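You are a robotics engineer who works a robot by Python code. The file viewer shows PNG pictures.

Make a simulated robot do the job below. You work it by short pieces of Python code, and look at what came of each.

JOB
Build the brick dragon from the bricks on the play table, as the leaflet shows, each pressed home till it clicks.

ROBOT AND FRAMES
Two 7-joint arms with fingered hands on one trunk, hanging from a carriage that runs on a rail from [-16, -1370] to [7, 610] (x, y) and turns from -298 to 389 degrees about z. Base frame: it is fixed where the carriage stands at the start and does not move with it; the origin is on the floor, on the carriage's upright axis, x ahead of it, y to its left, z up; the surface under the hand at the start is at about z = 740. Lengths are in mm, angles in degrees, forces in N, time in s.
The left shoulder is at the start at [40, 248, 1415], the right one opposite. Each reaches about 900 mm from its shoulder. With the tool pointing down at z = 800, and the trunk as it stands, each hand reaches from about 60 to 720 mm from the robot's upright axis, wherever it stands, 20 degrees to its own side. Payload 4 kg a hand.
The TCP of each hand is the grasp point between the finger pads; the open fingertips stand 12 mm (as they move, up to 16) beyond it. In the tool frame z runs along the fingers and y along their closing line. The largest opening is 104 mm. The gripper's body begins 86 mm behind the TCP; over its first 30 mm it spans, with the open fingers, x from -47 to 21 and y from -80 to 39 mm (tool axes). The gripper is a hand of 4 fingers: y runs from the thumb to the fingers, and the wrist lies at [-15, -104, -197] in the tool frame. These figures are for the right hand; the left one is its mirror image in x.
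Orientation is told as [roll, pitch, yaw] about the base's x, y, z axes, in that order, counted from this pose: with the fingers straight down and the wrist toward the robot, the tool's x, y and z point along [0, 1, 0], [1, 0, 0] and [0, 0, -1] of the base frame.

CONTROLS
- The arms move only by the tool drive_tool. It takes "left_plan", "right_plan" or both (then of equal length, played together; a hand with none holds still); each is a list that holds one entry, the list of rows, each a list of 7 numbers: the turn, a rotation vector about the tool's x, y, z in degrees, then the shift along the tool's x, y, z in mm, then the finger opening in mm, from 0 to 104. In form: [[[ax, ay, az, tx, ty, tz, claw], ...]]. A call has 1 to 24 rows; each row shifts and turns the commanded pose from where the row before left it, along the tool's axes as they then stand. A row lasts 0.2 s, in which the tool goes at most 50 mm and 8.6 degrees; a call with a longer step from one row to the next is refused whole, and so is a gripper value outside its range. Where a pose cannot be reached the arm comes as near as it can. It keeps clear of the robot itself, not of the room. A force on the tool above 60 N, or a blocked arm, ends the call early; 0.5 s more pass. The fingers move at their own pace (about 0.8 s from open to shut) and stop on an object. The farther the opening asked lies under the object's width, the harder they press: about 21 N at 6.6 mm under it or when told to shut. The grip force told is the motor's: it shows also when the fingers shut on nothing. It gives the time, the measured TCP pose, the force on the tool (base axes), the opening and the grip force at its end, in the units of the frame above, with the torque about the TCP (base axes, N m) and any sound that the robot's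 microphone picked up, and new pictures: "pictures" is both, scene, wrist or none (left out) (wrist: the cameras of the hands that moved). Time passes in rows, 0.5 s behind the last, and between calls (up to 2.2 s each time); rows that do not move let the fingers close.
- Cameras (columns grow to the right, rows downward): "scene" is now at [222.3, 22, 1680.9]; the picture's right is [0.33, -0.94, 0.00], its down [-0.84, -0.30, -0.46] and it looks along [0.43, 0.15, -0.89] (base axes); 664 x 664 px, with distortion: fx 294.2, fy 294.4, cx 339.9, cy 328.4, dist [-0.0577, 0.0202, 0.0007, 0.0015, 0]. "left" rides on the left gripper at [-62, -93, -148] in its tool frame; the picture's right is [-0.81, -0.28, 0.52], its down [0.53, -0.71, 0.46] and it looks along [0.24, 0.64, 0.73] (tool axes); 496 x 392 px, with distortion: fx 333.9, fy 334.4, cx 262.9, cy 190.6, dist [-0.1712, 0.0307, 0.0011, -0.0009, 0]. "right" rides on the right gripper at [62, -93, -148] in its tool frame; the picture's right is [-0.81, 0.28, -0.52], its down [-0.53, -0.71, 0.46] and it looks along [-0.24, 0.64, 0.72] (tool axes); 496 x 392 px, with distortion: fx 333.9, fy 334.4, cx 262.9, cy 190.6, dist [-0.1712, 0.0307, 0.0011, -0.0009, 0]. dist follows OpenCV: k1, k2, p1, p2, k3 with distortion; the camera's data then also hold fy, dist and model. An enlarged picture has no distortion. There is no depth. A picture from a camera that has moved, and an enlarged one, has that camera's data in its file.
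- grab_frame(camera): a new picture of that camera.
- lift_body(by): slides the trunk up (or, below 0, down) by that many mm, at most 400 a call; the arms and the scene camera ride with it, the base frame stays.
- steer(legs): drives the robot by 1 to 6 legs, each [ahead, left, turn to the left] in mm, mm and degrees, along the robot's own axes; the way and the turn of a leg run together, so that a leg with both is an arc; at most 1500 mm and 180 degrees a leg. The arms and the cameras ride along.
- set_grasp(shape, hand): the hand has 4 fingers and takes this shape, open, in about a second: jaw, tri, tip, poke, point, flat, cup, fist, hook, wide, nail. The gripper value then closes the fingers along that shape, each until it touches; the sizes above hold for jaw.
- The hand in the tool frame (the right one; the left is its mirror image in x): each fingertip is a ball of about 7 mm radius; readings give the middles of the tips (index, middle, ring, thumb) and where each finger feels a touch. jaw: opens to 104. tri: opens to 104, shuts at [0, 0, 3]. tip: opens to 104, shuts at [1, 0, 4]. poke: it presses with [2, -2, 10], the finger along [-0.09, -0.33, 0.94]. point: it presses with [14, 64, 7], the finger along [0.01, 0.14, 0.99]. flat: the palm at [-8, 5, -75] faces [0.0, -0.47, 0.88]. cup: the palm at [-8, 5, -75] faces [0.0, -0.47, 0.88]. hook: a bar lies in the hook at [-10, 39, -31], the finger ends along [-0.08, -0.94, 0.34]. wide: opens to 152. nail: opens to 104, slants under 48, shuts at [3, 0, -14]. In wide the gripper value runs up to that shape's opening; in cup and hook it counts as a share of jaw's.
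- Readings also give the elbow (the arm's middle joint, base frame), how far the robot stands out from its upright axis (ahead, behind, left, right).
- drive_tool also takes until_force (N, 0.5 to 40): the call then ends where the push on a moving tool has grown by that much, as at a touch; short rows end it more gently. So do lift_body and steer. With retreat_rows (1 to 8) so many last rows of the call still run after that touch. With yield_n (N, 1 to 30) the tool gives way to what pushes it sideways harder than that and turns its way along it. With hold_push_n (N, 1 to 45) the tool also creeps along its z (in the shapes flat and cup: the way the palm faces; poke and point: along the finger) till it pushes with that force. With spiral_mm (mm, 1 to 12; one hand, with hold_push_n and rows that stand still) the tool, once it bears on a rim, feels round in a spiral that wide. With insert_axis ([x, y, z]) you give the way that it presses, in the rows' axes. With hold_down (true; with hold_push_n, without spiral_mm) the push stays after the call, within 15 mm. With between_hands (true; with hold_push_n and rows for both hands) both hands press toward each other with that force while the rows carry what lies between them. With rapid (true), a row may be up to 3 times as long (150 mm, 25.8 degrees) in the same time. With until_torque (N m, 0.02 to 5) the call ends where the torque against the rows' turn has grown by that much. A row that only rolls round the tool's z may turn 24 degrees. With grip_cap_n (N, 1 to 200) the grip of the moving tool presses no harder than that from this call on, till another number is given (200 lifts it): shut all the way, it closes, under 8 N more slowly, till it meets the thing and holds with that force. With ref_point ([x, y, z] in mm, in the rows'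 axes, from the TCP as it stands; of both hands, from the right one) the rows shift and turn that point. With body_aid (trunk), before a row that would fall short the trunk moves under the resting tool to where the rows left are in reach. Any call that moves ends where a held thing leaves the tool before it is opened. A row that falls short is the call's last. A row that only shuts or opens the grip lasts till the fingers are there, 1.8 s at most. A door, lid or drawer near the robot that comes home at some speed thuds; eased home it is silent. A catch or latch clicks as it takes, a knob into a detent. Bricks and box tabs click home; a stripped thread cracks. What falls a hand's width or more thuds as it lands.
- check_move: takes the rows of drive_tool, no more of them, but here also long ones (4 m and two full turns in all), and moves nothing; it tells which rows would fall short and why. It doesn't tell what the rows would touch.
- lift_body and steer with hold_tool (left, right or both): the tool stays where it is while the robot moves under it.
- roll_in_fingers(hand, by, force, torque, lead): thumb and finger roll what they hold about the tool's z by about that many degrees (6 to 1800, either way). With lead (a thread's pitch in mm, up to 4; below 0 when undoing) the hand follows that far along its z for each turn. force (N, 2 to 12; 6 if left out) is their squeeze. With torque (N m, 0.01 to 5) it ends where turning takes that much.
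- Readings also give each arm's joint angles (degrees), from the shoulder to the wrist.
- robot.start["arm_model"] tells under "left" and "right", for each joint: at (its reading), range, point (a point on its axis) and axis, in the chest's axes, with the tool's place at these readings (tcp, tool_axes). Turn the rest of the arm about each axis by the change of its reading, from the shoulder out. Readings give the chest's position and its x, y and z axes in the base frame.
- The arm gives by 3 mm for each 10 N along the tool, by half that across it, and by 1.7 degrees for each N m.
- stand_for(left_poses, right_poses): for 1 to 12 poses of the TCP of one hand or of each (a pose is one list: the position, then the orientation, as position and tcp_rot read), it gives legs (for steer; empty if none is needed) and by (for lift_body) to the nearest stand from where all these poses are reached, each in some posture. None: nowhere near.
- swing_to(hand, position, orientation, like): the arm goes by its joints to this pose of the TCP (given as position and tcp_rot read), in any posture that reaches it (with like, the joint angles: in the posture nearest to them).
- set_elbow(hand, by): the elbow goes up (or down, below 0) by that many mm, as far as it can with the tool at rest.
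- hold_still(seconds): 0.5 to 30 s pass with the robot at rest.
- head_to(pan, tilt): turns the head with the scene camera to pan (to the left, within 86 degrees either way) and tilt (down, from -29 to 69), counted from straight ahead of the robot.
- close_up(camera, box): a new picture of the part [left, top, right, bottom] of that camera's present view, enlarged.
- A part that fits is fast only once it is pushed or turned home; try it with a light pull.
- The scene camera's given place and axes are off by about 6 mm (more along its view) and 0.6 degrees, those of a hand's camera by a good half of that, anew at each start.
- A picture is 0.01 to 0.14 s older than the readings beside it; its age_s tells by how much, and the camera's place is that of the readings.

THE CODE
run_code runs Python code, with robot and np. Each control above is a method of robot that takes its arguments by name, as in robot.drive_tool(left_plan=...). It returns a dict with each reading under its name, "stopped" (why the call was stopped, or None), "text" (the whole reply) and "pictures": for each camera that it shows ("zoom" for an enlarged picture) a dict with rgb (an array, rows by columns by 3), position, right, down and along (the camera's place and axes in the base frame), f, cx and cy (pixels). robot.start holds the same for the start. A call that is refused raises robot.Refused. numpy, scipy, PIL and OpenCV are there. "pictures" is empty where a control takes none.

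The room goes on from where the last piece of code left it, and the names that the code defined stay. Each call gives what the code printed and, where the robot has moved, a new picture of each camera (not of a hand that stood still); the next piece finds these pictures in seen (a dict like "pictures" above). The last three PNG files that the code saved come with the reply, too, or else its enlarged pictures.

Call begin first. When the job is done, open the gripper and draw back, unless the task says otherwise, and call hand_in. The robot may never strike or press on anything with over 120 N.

Request:
begin()

```text
The code runs in /workdir/runs/start0.
clock: 0.0
left_position: [329.7, 321.1, 1041.9]
left_tcp_rot: [0.0, 0.0, 0.0]
left_wrist_force: [-0.3, -0.4, 0.1]
left_moment: [0.04, 0.0, 0.01]
left_gripper_width: 103.8
left_gripper_force: 0.1
left_shape: jaw
left_fingertips: [[-6.1, 58.6, 1.9], [11.1, 59.2, 4.1], [27.8, 60.1, 1.0], [0.3, -58.8, 2.6]]
left_joint angles: [-43.6, 42.9, 14.3, 143.8, 23.3, -63.1, 29.7]
left_elbow: [-97.4, 475.0, 1227.3]
right_position: [389.0, 10.8, 1017.4]
right_tcp_rot: [0.0, 0.1, 0.1]
right_wrist_force: [0.3, 0.2, -0.3]
right_moment: [-0.01, 0.01, -0.02]
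right_gripper_width: 103.5
right_gripper_force: 0.0
right_shape: jaw
right_fingertips: [[5.8, 58.1, 2.6], [-11.2, 59.0, 3.9], [-28.2, 58.6, -0.1], [-0.3, -58.9, 2.1]]
right_joint angles: [2.1, 5.7, -48.1, 118.6, -21.7, -90.1, 44.2]
right_elbow: [73.4, -256.6, 1089.6]
trunk travel left (down, up): [-537.0, 226.0]
robot x, y, heading: [2.9, 0.6, 0.3]
stands out: [465.0, 173.0, 556.0, 336.0]
chest position: [0.5, 0.4, 1414.3]
chest axes: [[1.0, 0.0, 0.0], [0.0, 1.0, 0.0], [0.0, 0.0, 1.0]]
head pan, tilt: [19.4, 62.8]
at 0 s; pictures: scene, right, left
```

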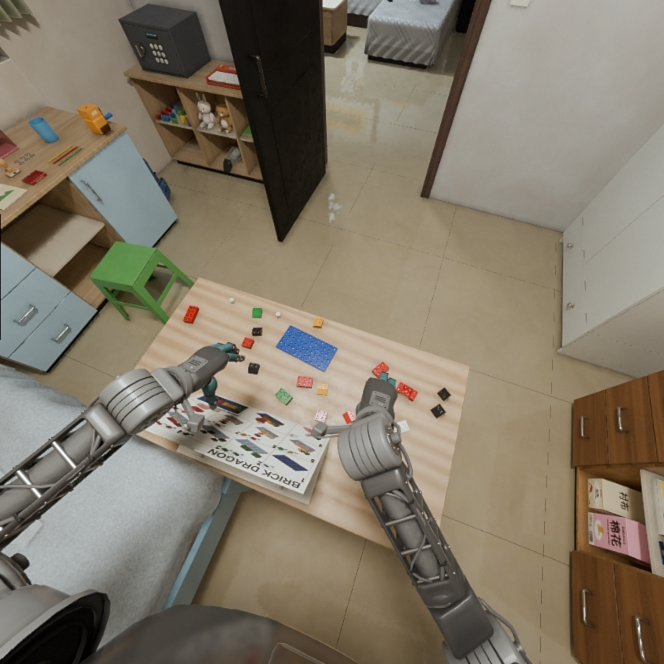

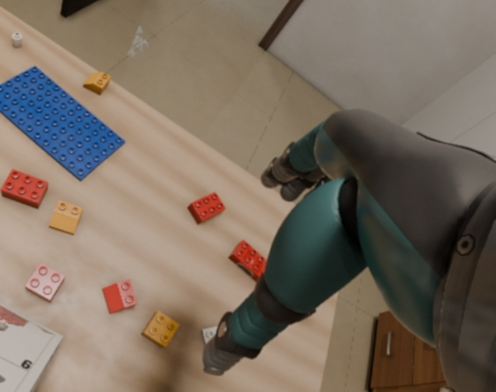

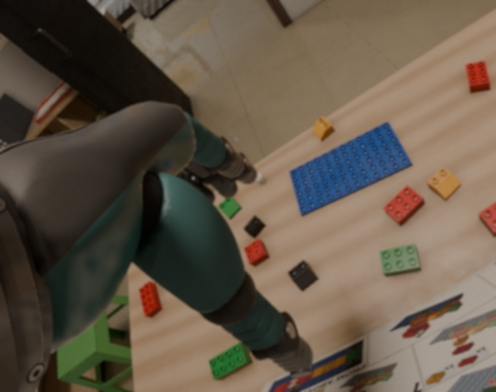

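```python
import numpy as np, cv2
from PIL import Image
print(robot.start.keys())
print(robot.start['arm_model'])
r=robot.close_up(camera='scene',box=[130,370,350,520])
Image.fromarray(r['pictures']['zoom']['rgb']).save('a.png')
print({k:v for k,v in r['pictures']['zoom'].items() if k!='rgb'}, r['pictures']['zoom']['rgb'].shape)
r=robot.close_up(camera='scene',box=[170,270,470,450])
Image.fromarray(r['pictures']['zoom']['rgb']).save('b.png')
print(r['text'])
```

```text
dict_keys(['stopped', 'text', 'clock', 'left_position', 'left_tcp_rot', 'left_wrist_force', 'left_moment', 'left_gripper_width', 'left_gripper_force', 'left_shape', 'left_fingertips', 'left_joint angles', 'left_elbow', 'right_position', 'right_tcp_rot', 'right_wrist_force', 'right_moment', 'right_gripper_width', 'right_gripper_force', 'right_shape', 'right_fingertips', 'right_joint angles', 'right_elbow', 'trunk travel left (down, up)', 'robot x, y, heading', 'stands out', 'chest position', 'chest axes', 'head pan, tilt', 'pictures', 'arm_model'])
{'left': {'at': [-43.62, 42.94, 14.35, 143.81, 23.3, -63.15, 29.73], 'range': [[-66.0, 170.0], [-23.0, 147.0], [-147.0, 147.0], [2.0, 144.0], [-164.0, 164.0], [-115.0, 115.0], [-172.0, 172.0]], 'point': [[40.0, 176.5, 0.0], [40.0, 248.3, 0.0], [-9.2, 314.6, -51.6], [-98.7, 474.9, -188.7], [12.6, 442.0, -200.1], [225.4, 336.1, -174.9], [258.5, 336.1, -218.8]], 'axis': [[0.0, -1.0, 0.0], [0.7239, 0.0, -0.6899], [0.505, -0.6813, 0.5299], [-0.2759, -0.7092, -0.6488], [-0.8904, 0.4428, -0.1053], [-0.3966, -0.8684, -0.2978], [-0.6014, 0.0007, 0.799]], 'slides': [False, False, False, False, False, False, False], 'tcp': [329.8, 321.0, -372.2], 'tool_axes': [[0.0004, 1.0, -0.0006], [1.0, -0.0004, -0.0005], [-0.0005, -0.0006, -1.0]]}, 'right': {'at': [2.1, 5.74, -48.05,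 118.64, -21.74, -90.11, 44.19], 'range': [[-66.0, 170.0], [-23.0, 147.0], [-147.0, 147.0], [2.0, 144.0], [-164.0, 164.0], [-115.0, 115.0], [-172.0, 172.0]], 'point': [[40.0, -176.5, 0.0], [40.0, -248.3, 0.0], [43.5, -258.0, -96.8], [72.4, -258.0, -324.2], [147.6, -171.3, -303.0], [284.1, -4.6, -199.6], [317.2, -4.6, -243.5]], 'axis': [[0.0, -1.0, 0.0], [-0.9993, 0.0, -0.0366], [0.0364, -0.1001, -0.9943], [0.7408, -0.6651, 0.0941], [0.5712, 0.6974, 0.4328], [0.5572, -0.7166, 0.4194], [0.6016, 0.0003, -0.7988]], 'slides': [False, False, False, False, False, False, False], 'tcp': [388.5, 10.4, -396.9], 'tool_axes': [[-0.0006, 1.0, -0.0001], [1.0, 0.0006, -0.0003], [-0.0003, -0.0001, -1.0]]}}
{'position': array([ 222.3,   22. , 1680.9]), 'right': array([ 0.3326, -0.9431,  0.    ]), 'down': array([-0.8387, -0.2958, -0.4573]), 'along': array([ 0.4313,  0.1521, -0.8893]), 'f': 853.2, 'cx': 634.6, 'cy': -16.9, 'age_s': 0.018} (664, 664, 3)
2.16 times; it has an f, cx and cy of its own
at 0 s; pictures: a.png, b.png
```

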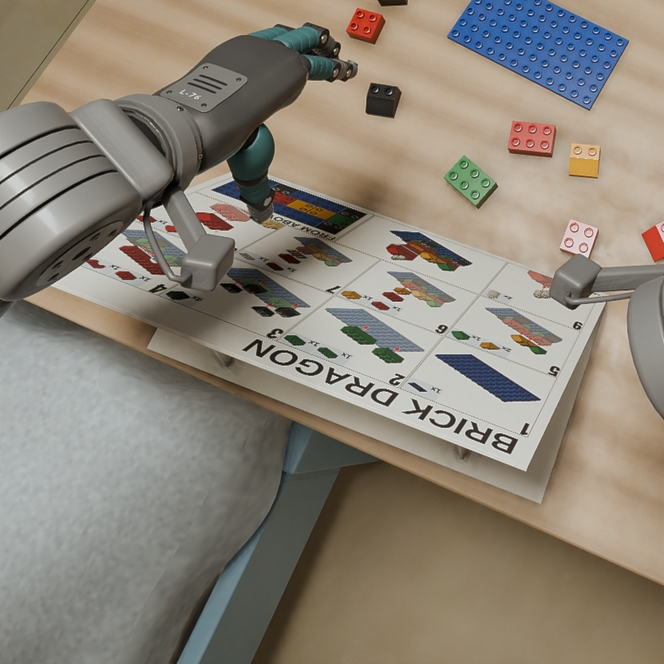

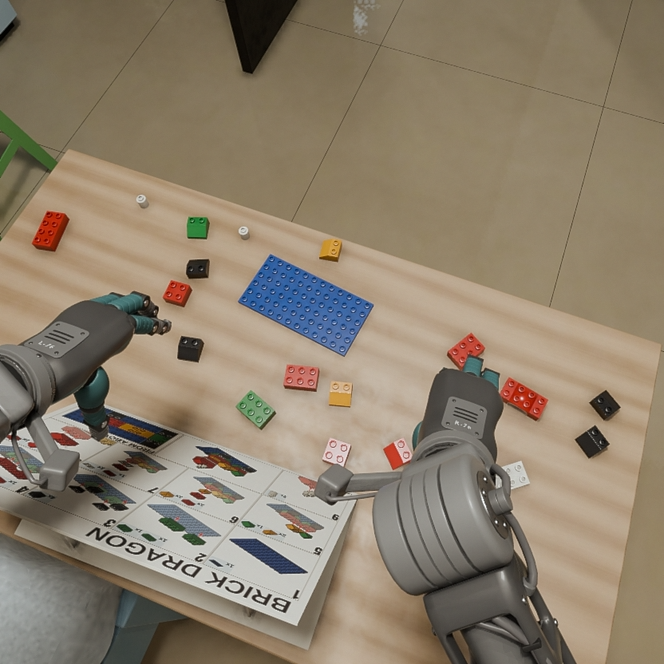

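```python
from scipy.spatial.transform import Rotation as Rot
R0=np.array([[0,1,0],[1,0,0],[0,0,-1.]]).T
def rpy2R(rpy): return Rot.from_euler('xyz',rpy,degrees=True).as_matrix()@R0
def R2rpy(R): return Rot.from_matrix(R@R0.T).as_euler('xyz',degrees=True)
S=dict(robot.start)
def upd(r):
    for k,v in r.items():
        if k!='pictures': S[k]=v
    return r
def pose(h): return np.array(S[h+'_position'],float), rpy2R(S[h+'_tcp_rot'])
def rows_to(p0,Ra,p1,Rb,claw,step=40,astep=7.5,n=None):
    rv=Rot.from_matrix(Ra.T@Rb).as_rotvec()
    if n is None:
        n=int(max(1,np.ceil(np.linalg.norm(p1-p0)/step),np.ceil(np.degrees(np.linalg.norm(rv))/astep)))
    rows=[];R=Ra.copy()
    d=(p1-p0)/n
    for i in range(n):
        t=R.T@d
        rows.append(list(np.degrees(rv/n))+list(t)+[claw])
        R=R@Rot.from_rotvec(rv/n).as_matrix()
    return [[float(x) for x in r] for r in rows]
claw={'left':104,'right':104}
def brief(r,h):
    print(h,'pos',r[h+'_position'],'rot',r[h+'_tcp_rot'],'F',r[h+'_wrist_force'],'w',r[h+'_gripper_width'],'gf',r[h+'_gripper_force'],'stop',r['stopped'],'t',r['clock'])
def goto(h,p,rpy=None,c=None,step=40,astep=7.5,quiet=False,**kw):
    p0,Ra=pose(h)
    Rb=Ra if rpy is None else (rpy2R(rpy) if np.ndim(rpy)==1 else rpy)
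    if c is not None: claw[h]=c
    rows=rows_to(p0,Ra,np.array(p,float),Rb,claw[h],step,astep)
    for i in range(0,len(rows),24):
        r=upd(robot.drive_tool(**{h+'_plan':[rows[i:i+24]]},**kw))
        if r['stopped']: break
    if not quiet: brief(r,h)
    return r
def zoom(cam,box,name=None):
    r=robot.close_up(camera=cam,box=[int(b) for b in box]); z=r['pictures']['zoom']
    if name: Image.fromarray(z['rgb']).save(name)
    return z
r=goto('left',[330,560,1100],[0,0,0])
r=goto('right',[390,-280,1060],[0,0,0])
print(r['text'])
```

```text
left pos [328.9, 559.3, 1100.1] rot [-0.1, 0.0, -0.1] F [-0.7, 0.7, -0.8] w 103.8 gf 0.0 stop None t 1.9
right pos [388.8, -277.1, 1058.9] rot [0.1, 0.0, 0.1] F [0.7, 0.4, 0.6] w 103.8 gf 0.0 stop None t 4.0
clock: 4.0
left_position: [329.1, 559.3, 1100.4]
left_tcp_rot: [0.0, -0.1, 0.0]
left_wrist_force: [-0.1, -0.1, -0.2]
left_moment: [0.03, 0.01, -0.02]
left_gripper_width: 103.8
left_gripper_force: 0.0
left_shape: jaw
left_fingertips: [[-6.1, 58.6, 1.9], [11.1, 59.2, 4.1], [27.8, 60.1, 1.0], [0.3, -58.8, 2.6]]
left_joint angles: [-48.9, 43.0, 53.3, 119.8, 68.8, -62.8, -11.0]
left_elbow: [-113.4, 490.0, 1257.2]
right_position: [388.8, -277.1, 1058.9]
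right_tcp_rot: [0.1, 0.0, 0.1]
right_wrist_force: [0.7, 0.4, 0.6]
right_moment: [0.01, 0.03, -0.01]
right_gripper_width: 103.8
right_gripper_force: 0.0
right_shape: jaw
right_fingertips: [[5.8, 58.1, 2.6], [-11.2, 59.0, 3.9], [-28.2, 58.6, -0.1], [-0.3, -58.9, 2.1]]
right_joint angles: [-19.8, 42.0, -2.1, 138.9, 20.4, -75.3, 32.7]
right_elbow: [-12.4, -467.0, 1177.3]
right joints allow a turn about the tool's z of: [80.0, -240.0]
trunk travel left (down, up): [-537.0, 226.0]
robot x, y, heading: [2.9, 0.6, 0.3]
stands out: [466.0, 185.0, 619.0, 545.0]
chest position: [0.5, 0.6, 1414.6]
chest axes: [[1.0, 0.0001, 0.0], [-0.0001, 1.0, 0.0003], [0.0, -0.0003, 1.0]]
head pan, tilt: [19.4, 62.8]
at 4 s; pictures: scene, right, left
```

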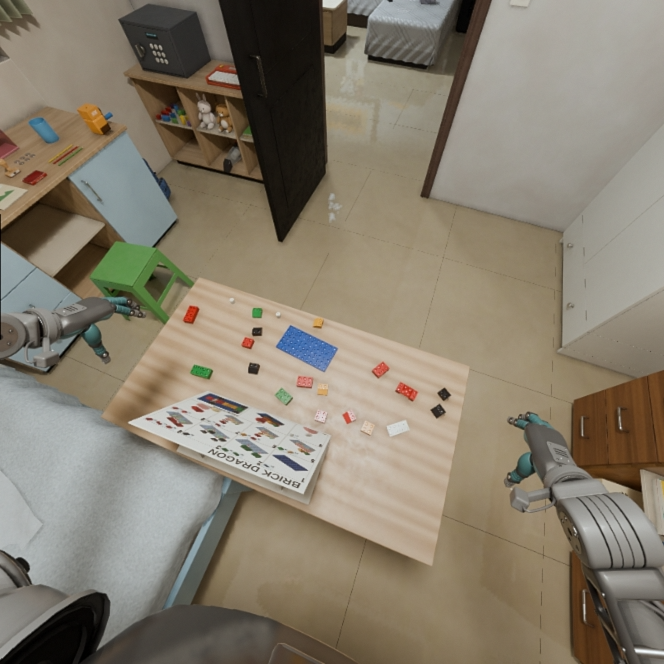

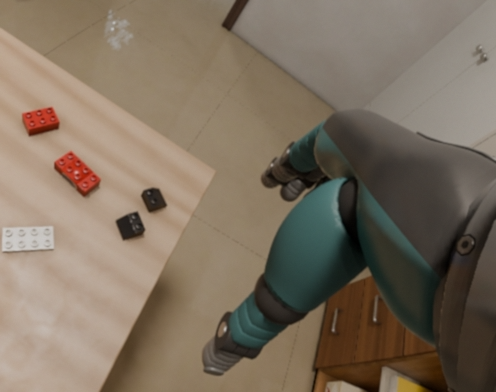

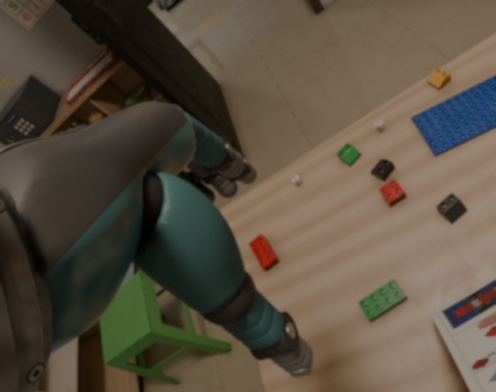

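```python
z=zoom('scene',[125,320,335,530]); Image.fromarray(z['rgb'][::-1,::-1]).resize((1328,1328),Image.LANCZOS).save('a.png')
z1=zoom('scene',[175,265,335,425]); Image.fromarray(z1['rgb']).save('b.png')
z2=zoom('scene',[295,300,455,460]); Image.fromarray(z2['rgb']).save('c.png')
```

```text
at 4 s; pictures: a.png, b.png, c.png
```

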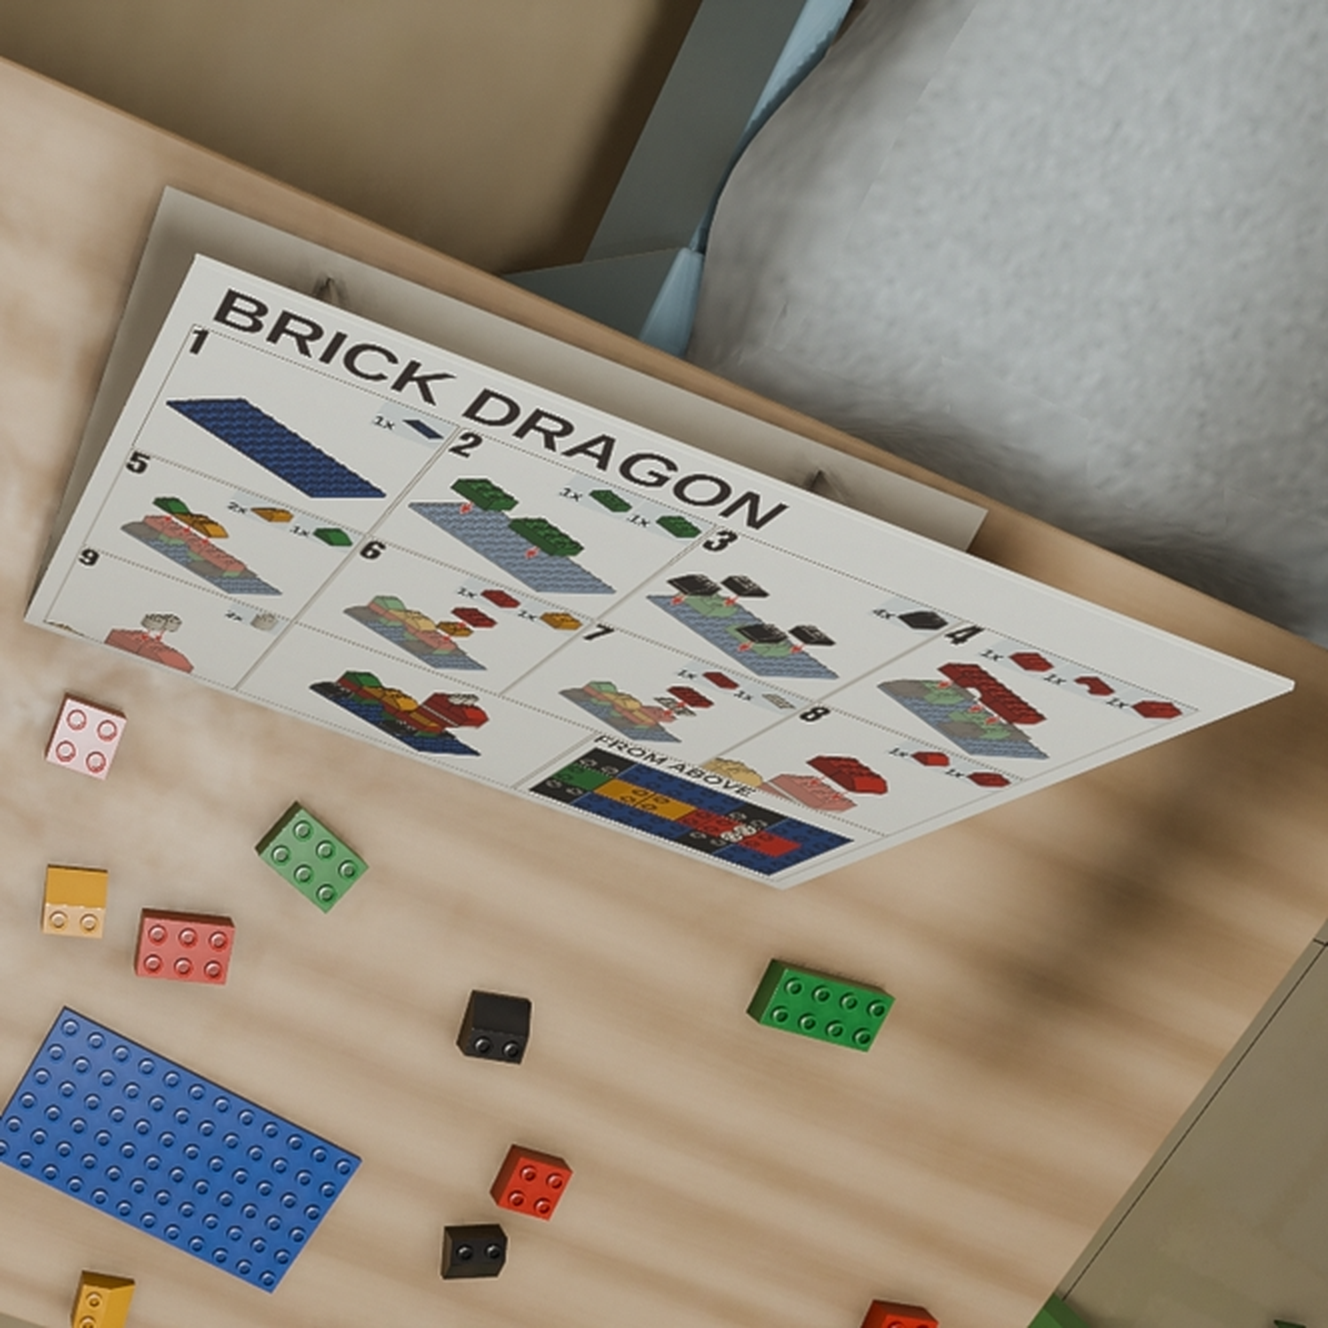

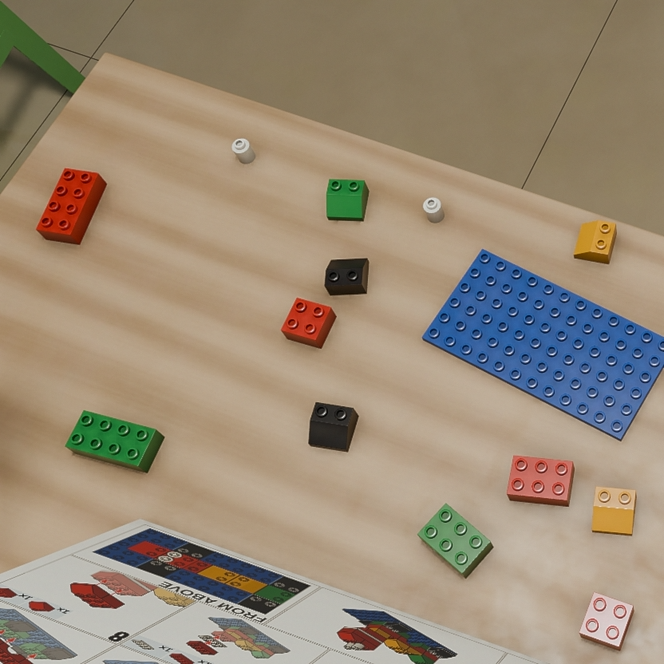

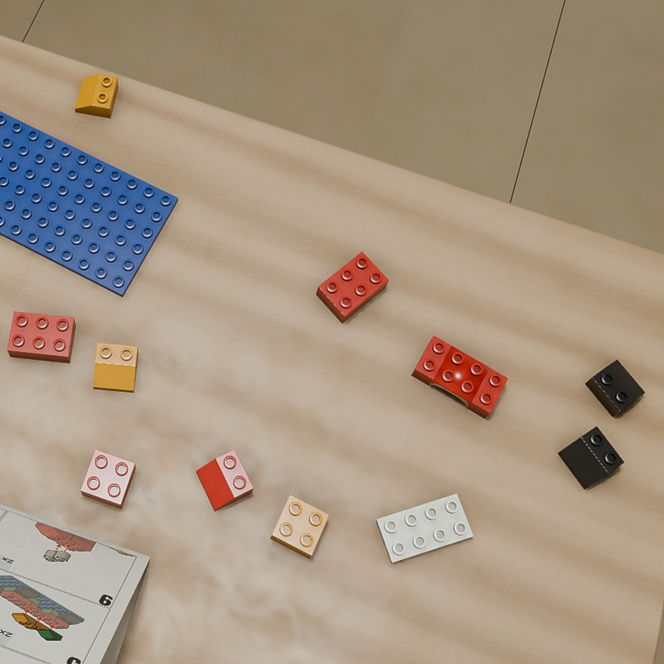

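```python
def ray(pic,u,v):
    if 'dist' in pic and pic['dist'] is not None:
        K=np.array([[pic['f'],0,pic['cx']],[0,pic.get('fy',pic['f']),pic['cy']],[0,0,1]])
        x,y=cv2.undistortPointsIter(np.array([[[u,v]]],float),K,np.array(pic['dist'],float),None,None,(3,50,1e-9))[0,0]
    else:
        x=(u-pic['cx'])/pic['f']; y=(v-pic['cy'])/pic['f']
    d=np.array(pic['right'])*x+np.array(pic['down'])*y+np.array(pic['along'])
    return np.array(pic['position'],float),d
def hit(pic,u,v,z):
    o,d=ray(pic,u,v); return o+d*(z-o[2])/d[2]
def proj(pic,P):
    P=np.atleast_2d(P)-np.array(pic['position'])
    x=P@np.array(pic['right']); y=P@np.array(pic['down']); w=P@np.array(pic['along'])
    x=x/w;y=y/w
    if 'dist' in pic and pic['dist'] is not None:
        k1,k2,p1,p2,k3=pic['dist']; r2=x*x+y*y; k=1+k1*r2+k2*r2*r2+k3*r2**3
        x,y=x*k+2*p1*x*y+p2*(r2+2*x*x), y*k+p1*(r2+2*y*y)+2*p2*x*y
        return np.c_[x*pic['f']+pic['cx'],y*pic.get('fy',pic['f'])+pic['cy']]
    return np.c_[x*pic['f']+pic['cx'],y*pic['f']+pic['cy']]
print({k:v for k,v in seen['scene'].items() if k!='rgb'})
print({k:v for k,v in seen['right'].items() if k!='rgb'})
def fl(u,v): return (663-u/2,663-v/2)
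for nm,uv in dict(bl=(25,620),br=(785,890)).items(): print(nm,hit(z,*fl(*uv),740))
for nm,uv in dict(tl=(196,255),tr=(1295,683)).items():
    for zz in (850,900,950,1000): print(nm,hit(z,*fl(*uv),zz))
for uv in [(65,1006),(362,1160),(272,1293)]: print('plate',hit(z,*fl(*uv),745))
for uv in [(200,277),(470,367),(432,565),(104,415)]: print('table',hit(seen['scene'],*uv,740))
for uv in [(165,186),(987,512)]: print('foot',hit(z,*fl(*uv),742))
```

```text
{'position': array([ 222.4,   22.2, 1681.2]), 'right': array([ 3.326e-01, -9.431e-01, -2.000e-04]), 'down': array([-0.8387, -0.2957, -0.4574]), 'along': array([ 0.4313,  0.1523, -0.8893]), 'f': 294.2, 'cx': 339.9, 'cy': 328.4, 'fy': 294.4, 'dist': array([-0.0577,  0.0202,  0.0007,  0.0015,  0.    ]), 'model': 'radial', 'age_s': 0.025}
{'position': array([ 296.5, -215.3, 1207.3]), 'right': array([ 0.2763, -0.8116,  0.5149]), 'down': array([-0.7123, -0.5325, -0.4572]), 'along': array([ 0.6452, -0.2404, -0.7252]), 'f': 333.9, 'cx': 262.9, 'cy': 190.6, 'fy': 334.4, 'dist': array([-0.1712,  0.0307,  0.0011, -0.0009,  0.    ]), 'model': 'radial', 'age_s': 0.021}
bl [324.39468598  88.30050834 740.        ]
br [317.46982327 519.66477023 740.        ]
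tl [157.77713896  97.46902694 850.        ]
tl [161.66446217  92.94129433 900.        ]
tl [165.55178538  88.41356172 950.        ]
tl [ 169.43910859   83.88582911 1000.        ]
tr [147.99058659 627.52067117 850.        ]
tr [152.46661002 591.10821501 900.        ]
tr [156.94263344 554.69575885 950.        ]
tr [ 161.41865687  518.28330269 1000.        ]
plate [504.90738539 178.19116007 745.        ]
plate [534.50760349 371.53893397 745.        ]
plate [630.79056876 357.93325642 745.        ]
table [710.95202444 791.8805045  740.        ]
table [ 686.91806869 -282.77056634  740.        ]
table [ 106.13080224 -271.81554297  740.        ]
table [130.3181474  797.51869361 740.        ]
foot [129.00565804  83.53479037 742.        ]
foot [121.790924   512.46089729 742.        ]
at 4 s; pictures: none, as the robot has not moved
```

```python
TL=hit(z,*fl(196,255),999);TR=hit(z,*fl(1295,683),999);BL=hit(z,*fl(25,620),740);BR=hit(z,*fl(785,890),740)
def rectify(pics,W=2160,H=1520,u0=0,u1=1,v0=0,v1=1):
    uu,vv=np.meshgrid(np.linspace(u0,u1,W),np.linspace(v0,v1,H))
    P=(TL[None,None]*((1-uu)*(1-vv))[...,None]+TR[None,None]*(uu*(1-vv))[...,None]+BL[None,None]*((1-uu)*vv)[...,None]+BR[None,None]*(uu*vv)[...,None]).reshape(-1,3)
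    out=np.zeros((H,W,3),np.uint8);best=np.full((H,W),0.)
    for p in pics:
        q=proj(p,P).reshape(H,W,2).astype(np.float32)
        h,w=p['rgb'].shape[:2]
        m=np.minimum(np.minimum(q[...,0],w-1-q[...,0]),np.minimum(q[...,1],h-1-q[...,1]))
        im=cv2.remap(p['rgb'],q[...,0],q[...,1],cv2.INTER_CUBIC)
        k=m>best; out[k]=im[k]; best[k]=m[k]
    return out
zs=[zoom('scene',[x,y,x+110,y+110]) for x,y in [(125,380),(185,385),(228,400)]]
flat=rectify(zs); Image.fromarray(flat).save('a.png')
```

```text
at 4 s; pictures: none, as the robot has not moved
```

View /workdir/runs/start0/a.png

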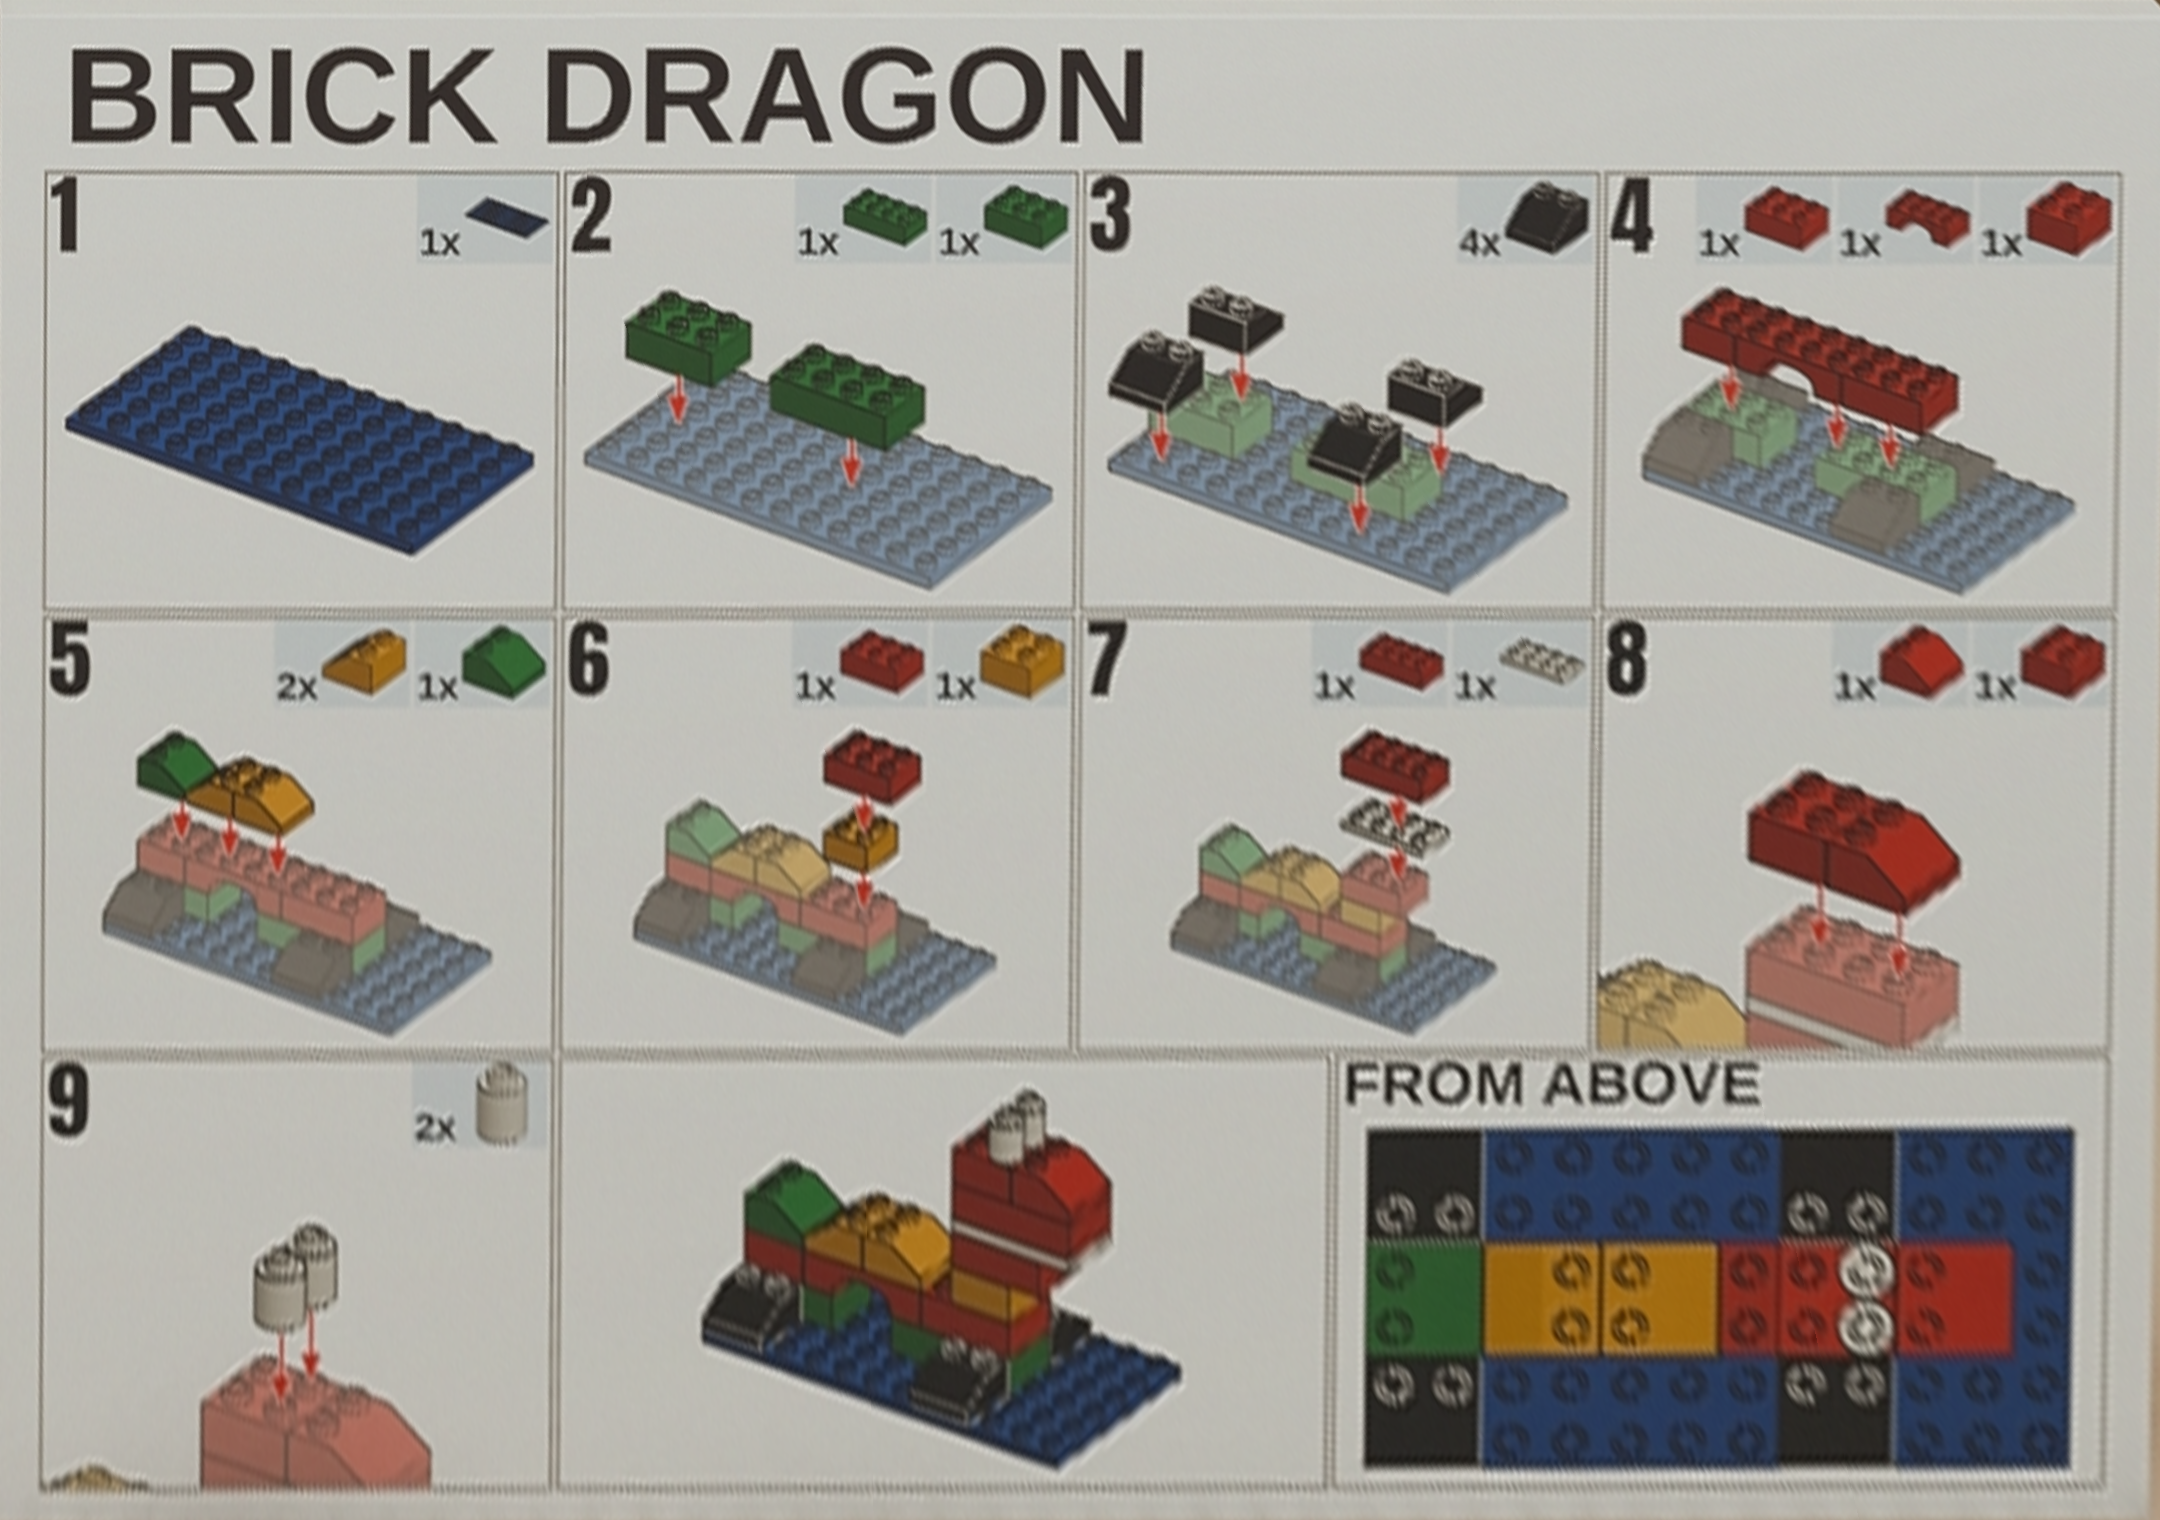

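```python
r=upd(robot.steer(legs=[[0,270,0]])); print(r['stopped'],r['robot x, y, heading'],r['chest position'])
r=upd(robot.lift_body(by=-100)); print(r['stopped'])
r=upd(robot.head_to(pan=0,tilt=69)); print(r['text'])
sc=r['pictures']['scene']; print(sc['position'],sc['along'])
```

```text
None [-1.1, 277.7, -0.0] [4.2, 276.0, 1416.3]
None
clock: 9.2
left_position: [333.3, 836.3, 1002.0]
left_tcp_rot: [0.0, -0.1, 0.0]
left_wrist_force: [1.2, -0.2, 0.6]
left_moment: [0.02, -0.04, 0.02]
left_gripper_width: 103.8
left_gripper_force: 0.1
left_shape: jaw
left_fingertips: [[-6.1, 58.6, 1.9], [11.1, 59.2, 4.1], [27.8, 60.1, 1.0], [0.3, -58.8, 2.6]]
left_joint angles: [-48.9, 43.1, 53.3, 119.7, 68.8, -62.8, -11.0]
left_elbow: [-112.1, 764.3, 1160.1]
right_position: [393.0, -0.8, 958.4]
right_tcp_rot: [0.0, 0.1, 0.0]
right_wrist_force: [-0.7, -0.1, 1.0]
right_moment: [0.0, 0.01, -0.02]
right_gripper_width: 103.8
right_gripper_force: 0.1
right_shape: jaw
right_fingertips: [[5.8, 58.1, 2.6], [-11.2, 59.0, 3.9], [-28.2, 58.6, -0.1], [-0.3, -58.9, 2.1]]
right_joint angles: [-19.9, 42.2, -2.4, 138.9, 20.1, -75.3, 33.0]
right_elbow: [-7.1, -187.0, 1078.3]
trunk travel left (down, up): [-437.0, 326.0]
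robot x, y, heading: [-1.0, 278.2, -0.0]
stands out: [465.0, 184.0, 619.0, 546.0]
chest position: [3.1, 276.0, 1314.7]
chest axes: [[1.0, 0.0, 0.0], [0.0, 1.0, 0.0], [0.0, 0.0, 1.0]]
head pan, tilt: [0.0, 68.7]
[ 221.7  276.9 1575. ] [ 3.629e-01 -2.000e-04 -9.318e-01]
at 9 s; pictures: scene, right, left
```

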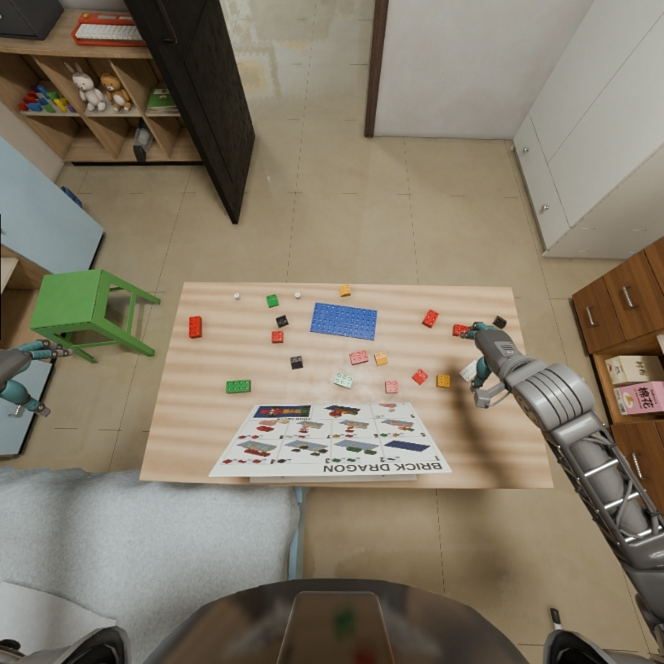

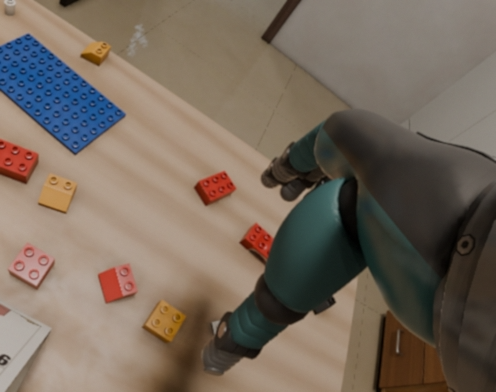

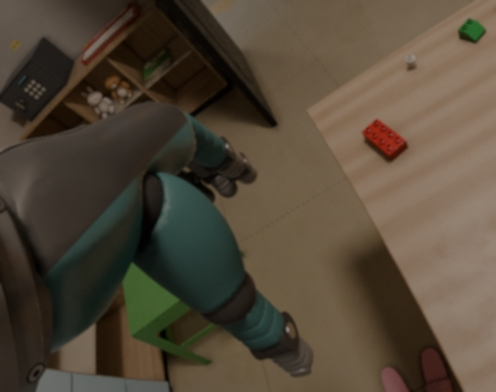

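```python
zs2=[zoom('scene',[x,385,x+110,495]) for x in (205,275,347)]
flat=rectify(zs2,W=2400,H=1690); 
Image.fromarray(flat[170:1180,0:1200]).save('l1.png');Image.fromarray(flat[170:1180,1200:]).save('l2.png');Image.fromarray(flat[1150:,600:]).save('l3.png')
```

```text
at 9 s; pictures: l1.png, l2.png, l3.png
```

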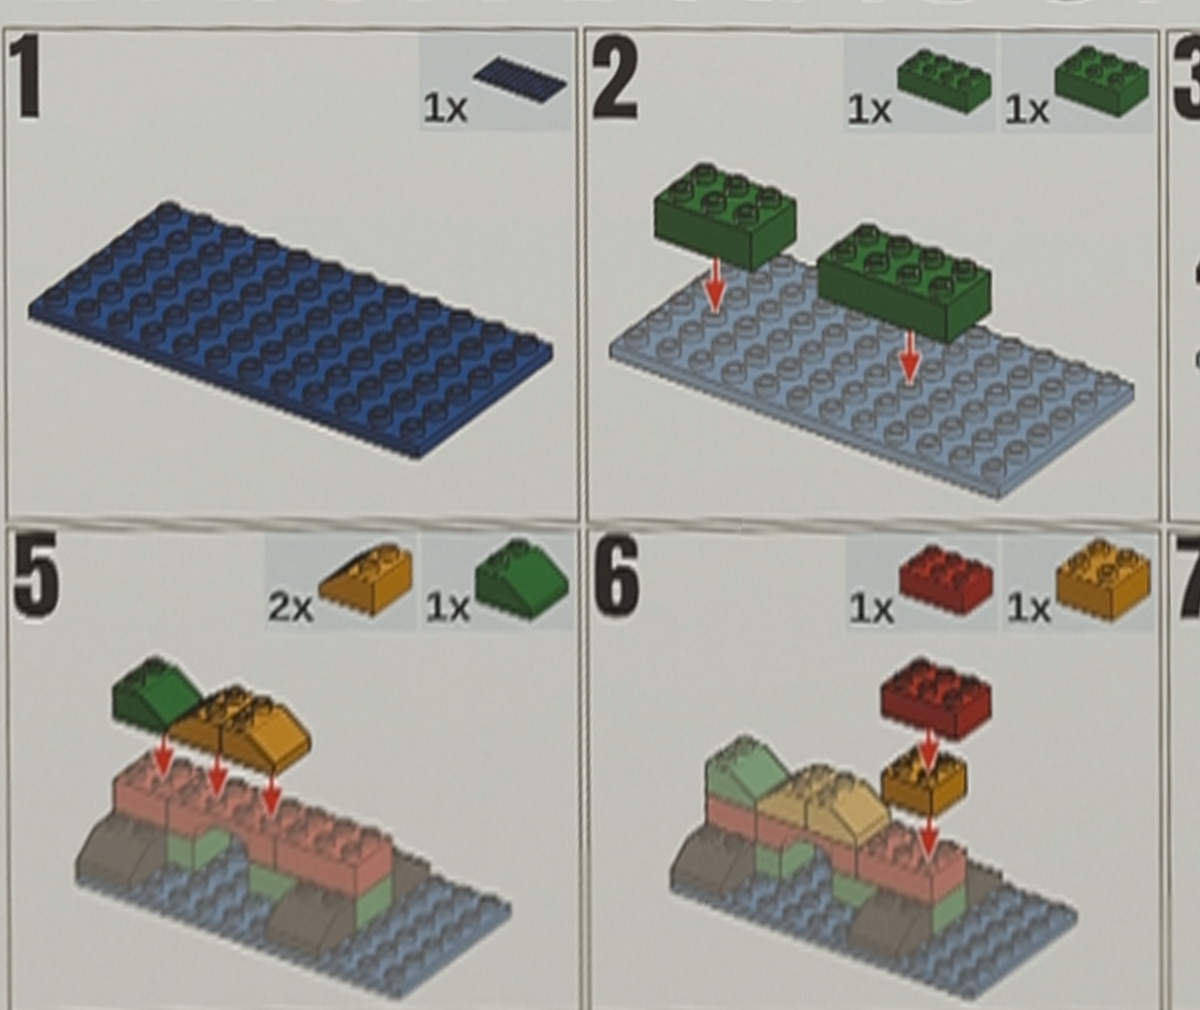

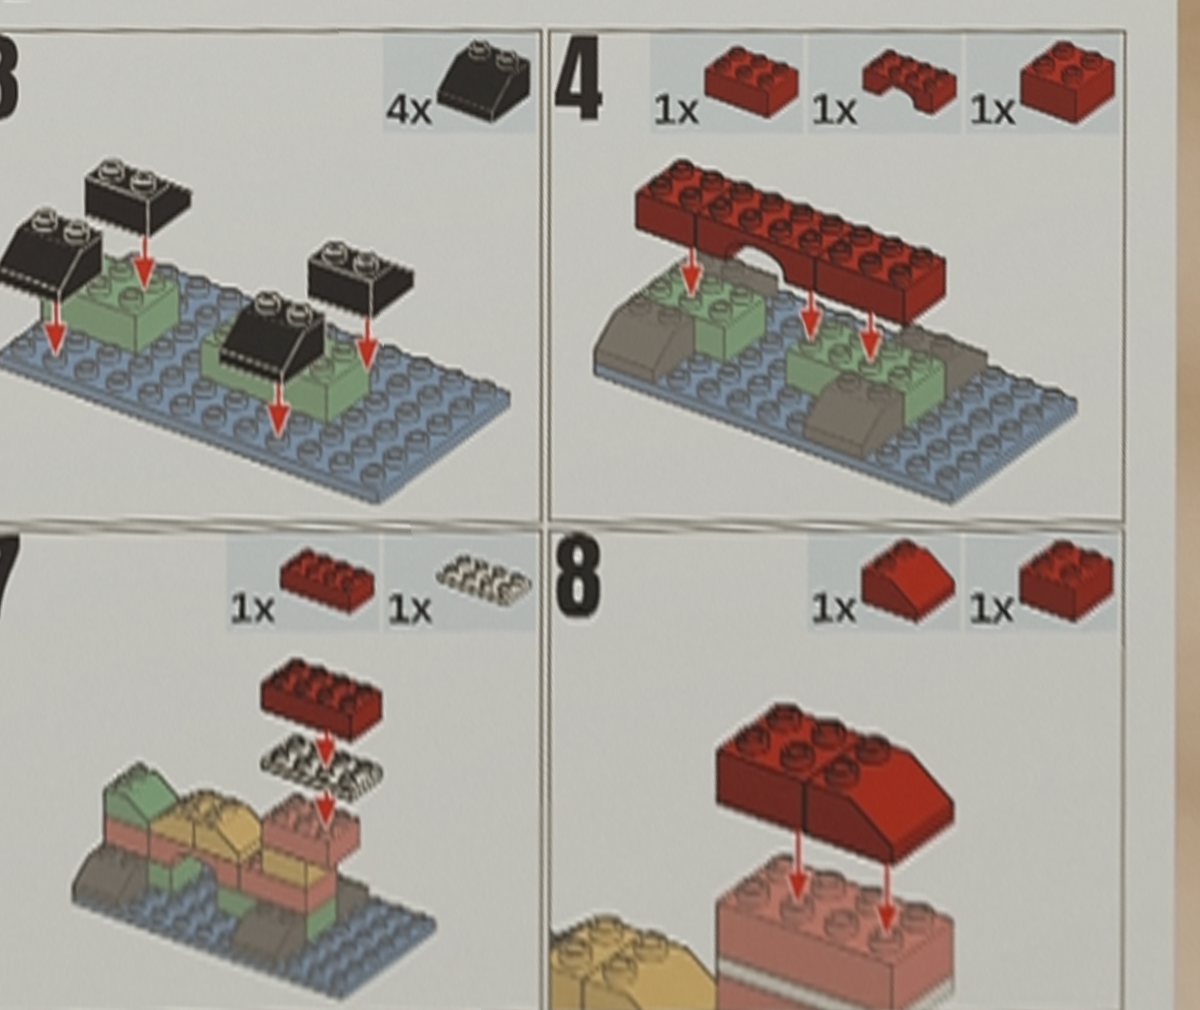

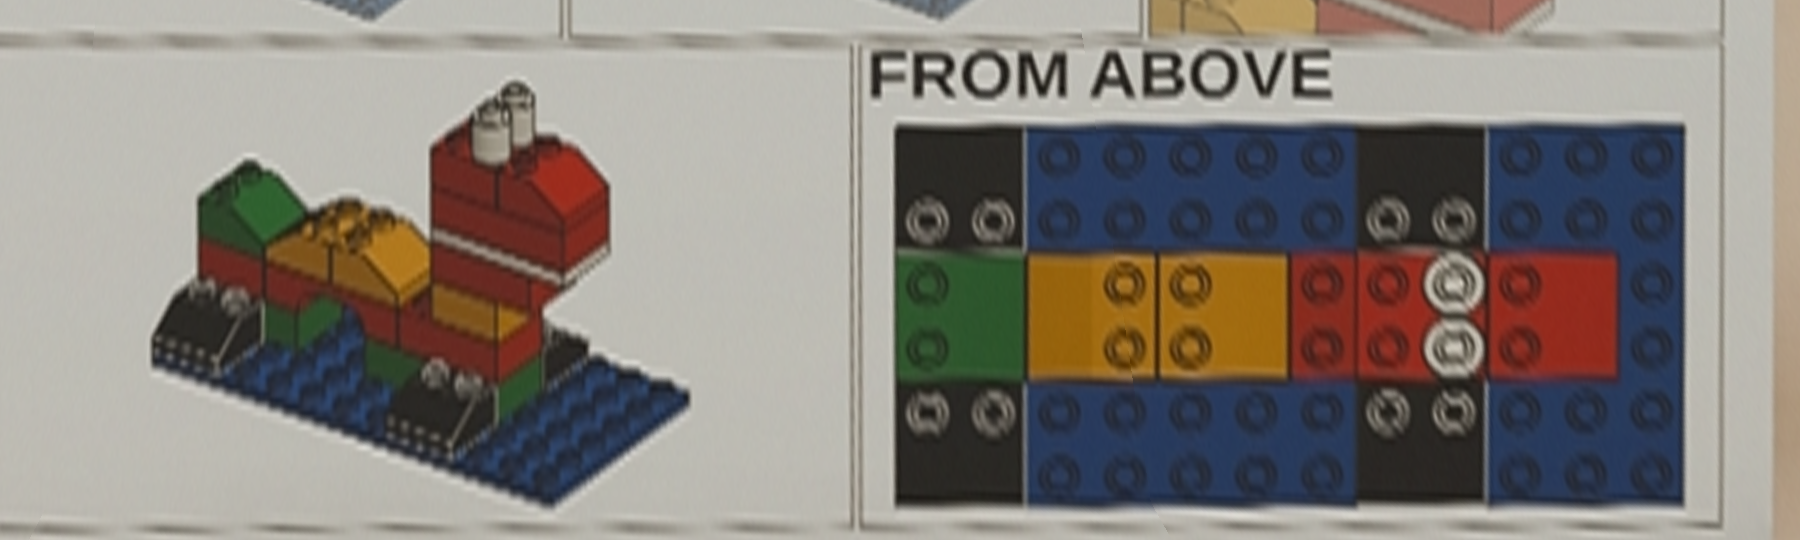

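```python
r=goto('right',[390,-150,1000],[0,0,0])
def grip(h,c,n=1,**kw):
    claw[h]=c
    return upd(robot.drive_tool(**{h+'_plan':[[[0,0,0,0,0,0,c]]*n]},**kw))
for shp in ('nail','tip','tri'):
    r=upd(robot.set_grasp(shape=shp,hand='right'))
    for c in (60,46,32,16):
        r=grip('right',c); print(shp,c,r['right_gripper_width'],r['right_fingertips'])
r=grip('right',46)
sv=[zoom('scene',[x,280,x+115,395]) for x in (180,290,400)]
for k,s in enumerate(sv): Image.fromarray(s['rgb']).resize((996,996),Image.LANCZOS).save(f's{k}.png')
```

```text
right pos [392.2, -150.0, 1000.7] rot [0.1, 0.1, 0.1] F [0.1, -0.4, 0.0] w 103.8 gf 0.0 stop None t 10.5
nail 60 61.2 [[0.9, 37.3, -4.2], [-9.0, -4.9, -47.5], [-25.0, -7.8, -54.5], [0.1, -37.5, -3.8]]
nail 46 43.0 [[0.1, 28.1, -13.2], [-9.4, -3.8, -47.9], [-25.4, -7.0, -56.7], [1.8, -29.2, -14.1]]
nail 32 31.9 [[2.0, 22.6, -13.4], [-9.8, -3.6, -47.2], [-25.1, -6.6, -55.1], [1.1, -23.8, -15.2]]
nail 16 15.9 [[3.2, 15.8, -13.2], [-8.4, -4.2, -47.1], [-25.1, -6.6, -55.1], [1.2, -15.7, -14.7]]
tip 60 60.3 [[0.5, 36.2, 4.4], [-10.0, -3.5, -47.1], [-24.8, -7.3, -56.1], [-0.3, -38.0, 2.9]]
tip 46 44.7 [[0.3, 30.3, 3.7], [-10.0, -3.5, -47.1], [-25.1, -7.3, -54.8], [0.6, -30.2, 3.2]]
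tip 32 31.0 [[0.0, 22.0, 4.7], [-10.0, -3.5, -47.1], [-25.1, -7.3, -54.8], [0.1, -23.2, 3.1]]
tip 16 14.6 [[0.9, 10.6, 3.3], [-9.1, -3.4, -47.8], [-25.0, -6.7, -55.6], [-0.5, -12.5, 1.9]]
tri 60 59.1 [[9.1, 37.2, 4.4], [-8.2, 38.2, 4.4], [-24.9, -7.4, -55.1], [0.4, -38.6, 3.5]]
tri 46 45.2 [[9.4, 30.6, 3.9], [-8.9, 29.3, 4.1], [-24.9, -7.4, -55.1], [0.2, -31.0, 3.5]]
tri 32 30.4 [[9.5, 22.0, 4.0], [-8.8, 22.9, 4.8], [-24.9, -7.4, -55.1], [-0.6, -23.8, 3.5]]
tri 16 16.5 [[8.8, 15.0, 3.9], [-8.0, 14.7, 3.8], [-24.9, -7.4, -55.1], [-0.1, -15.9, 2.8]]
at 30 s; pictures: scene, right, s0.png, s1.png, s2.png
```

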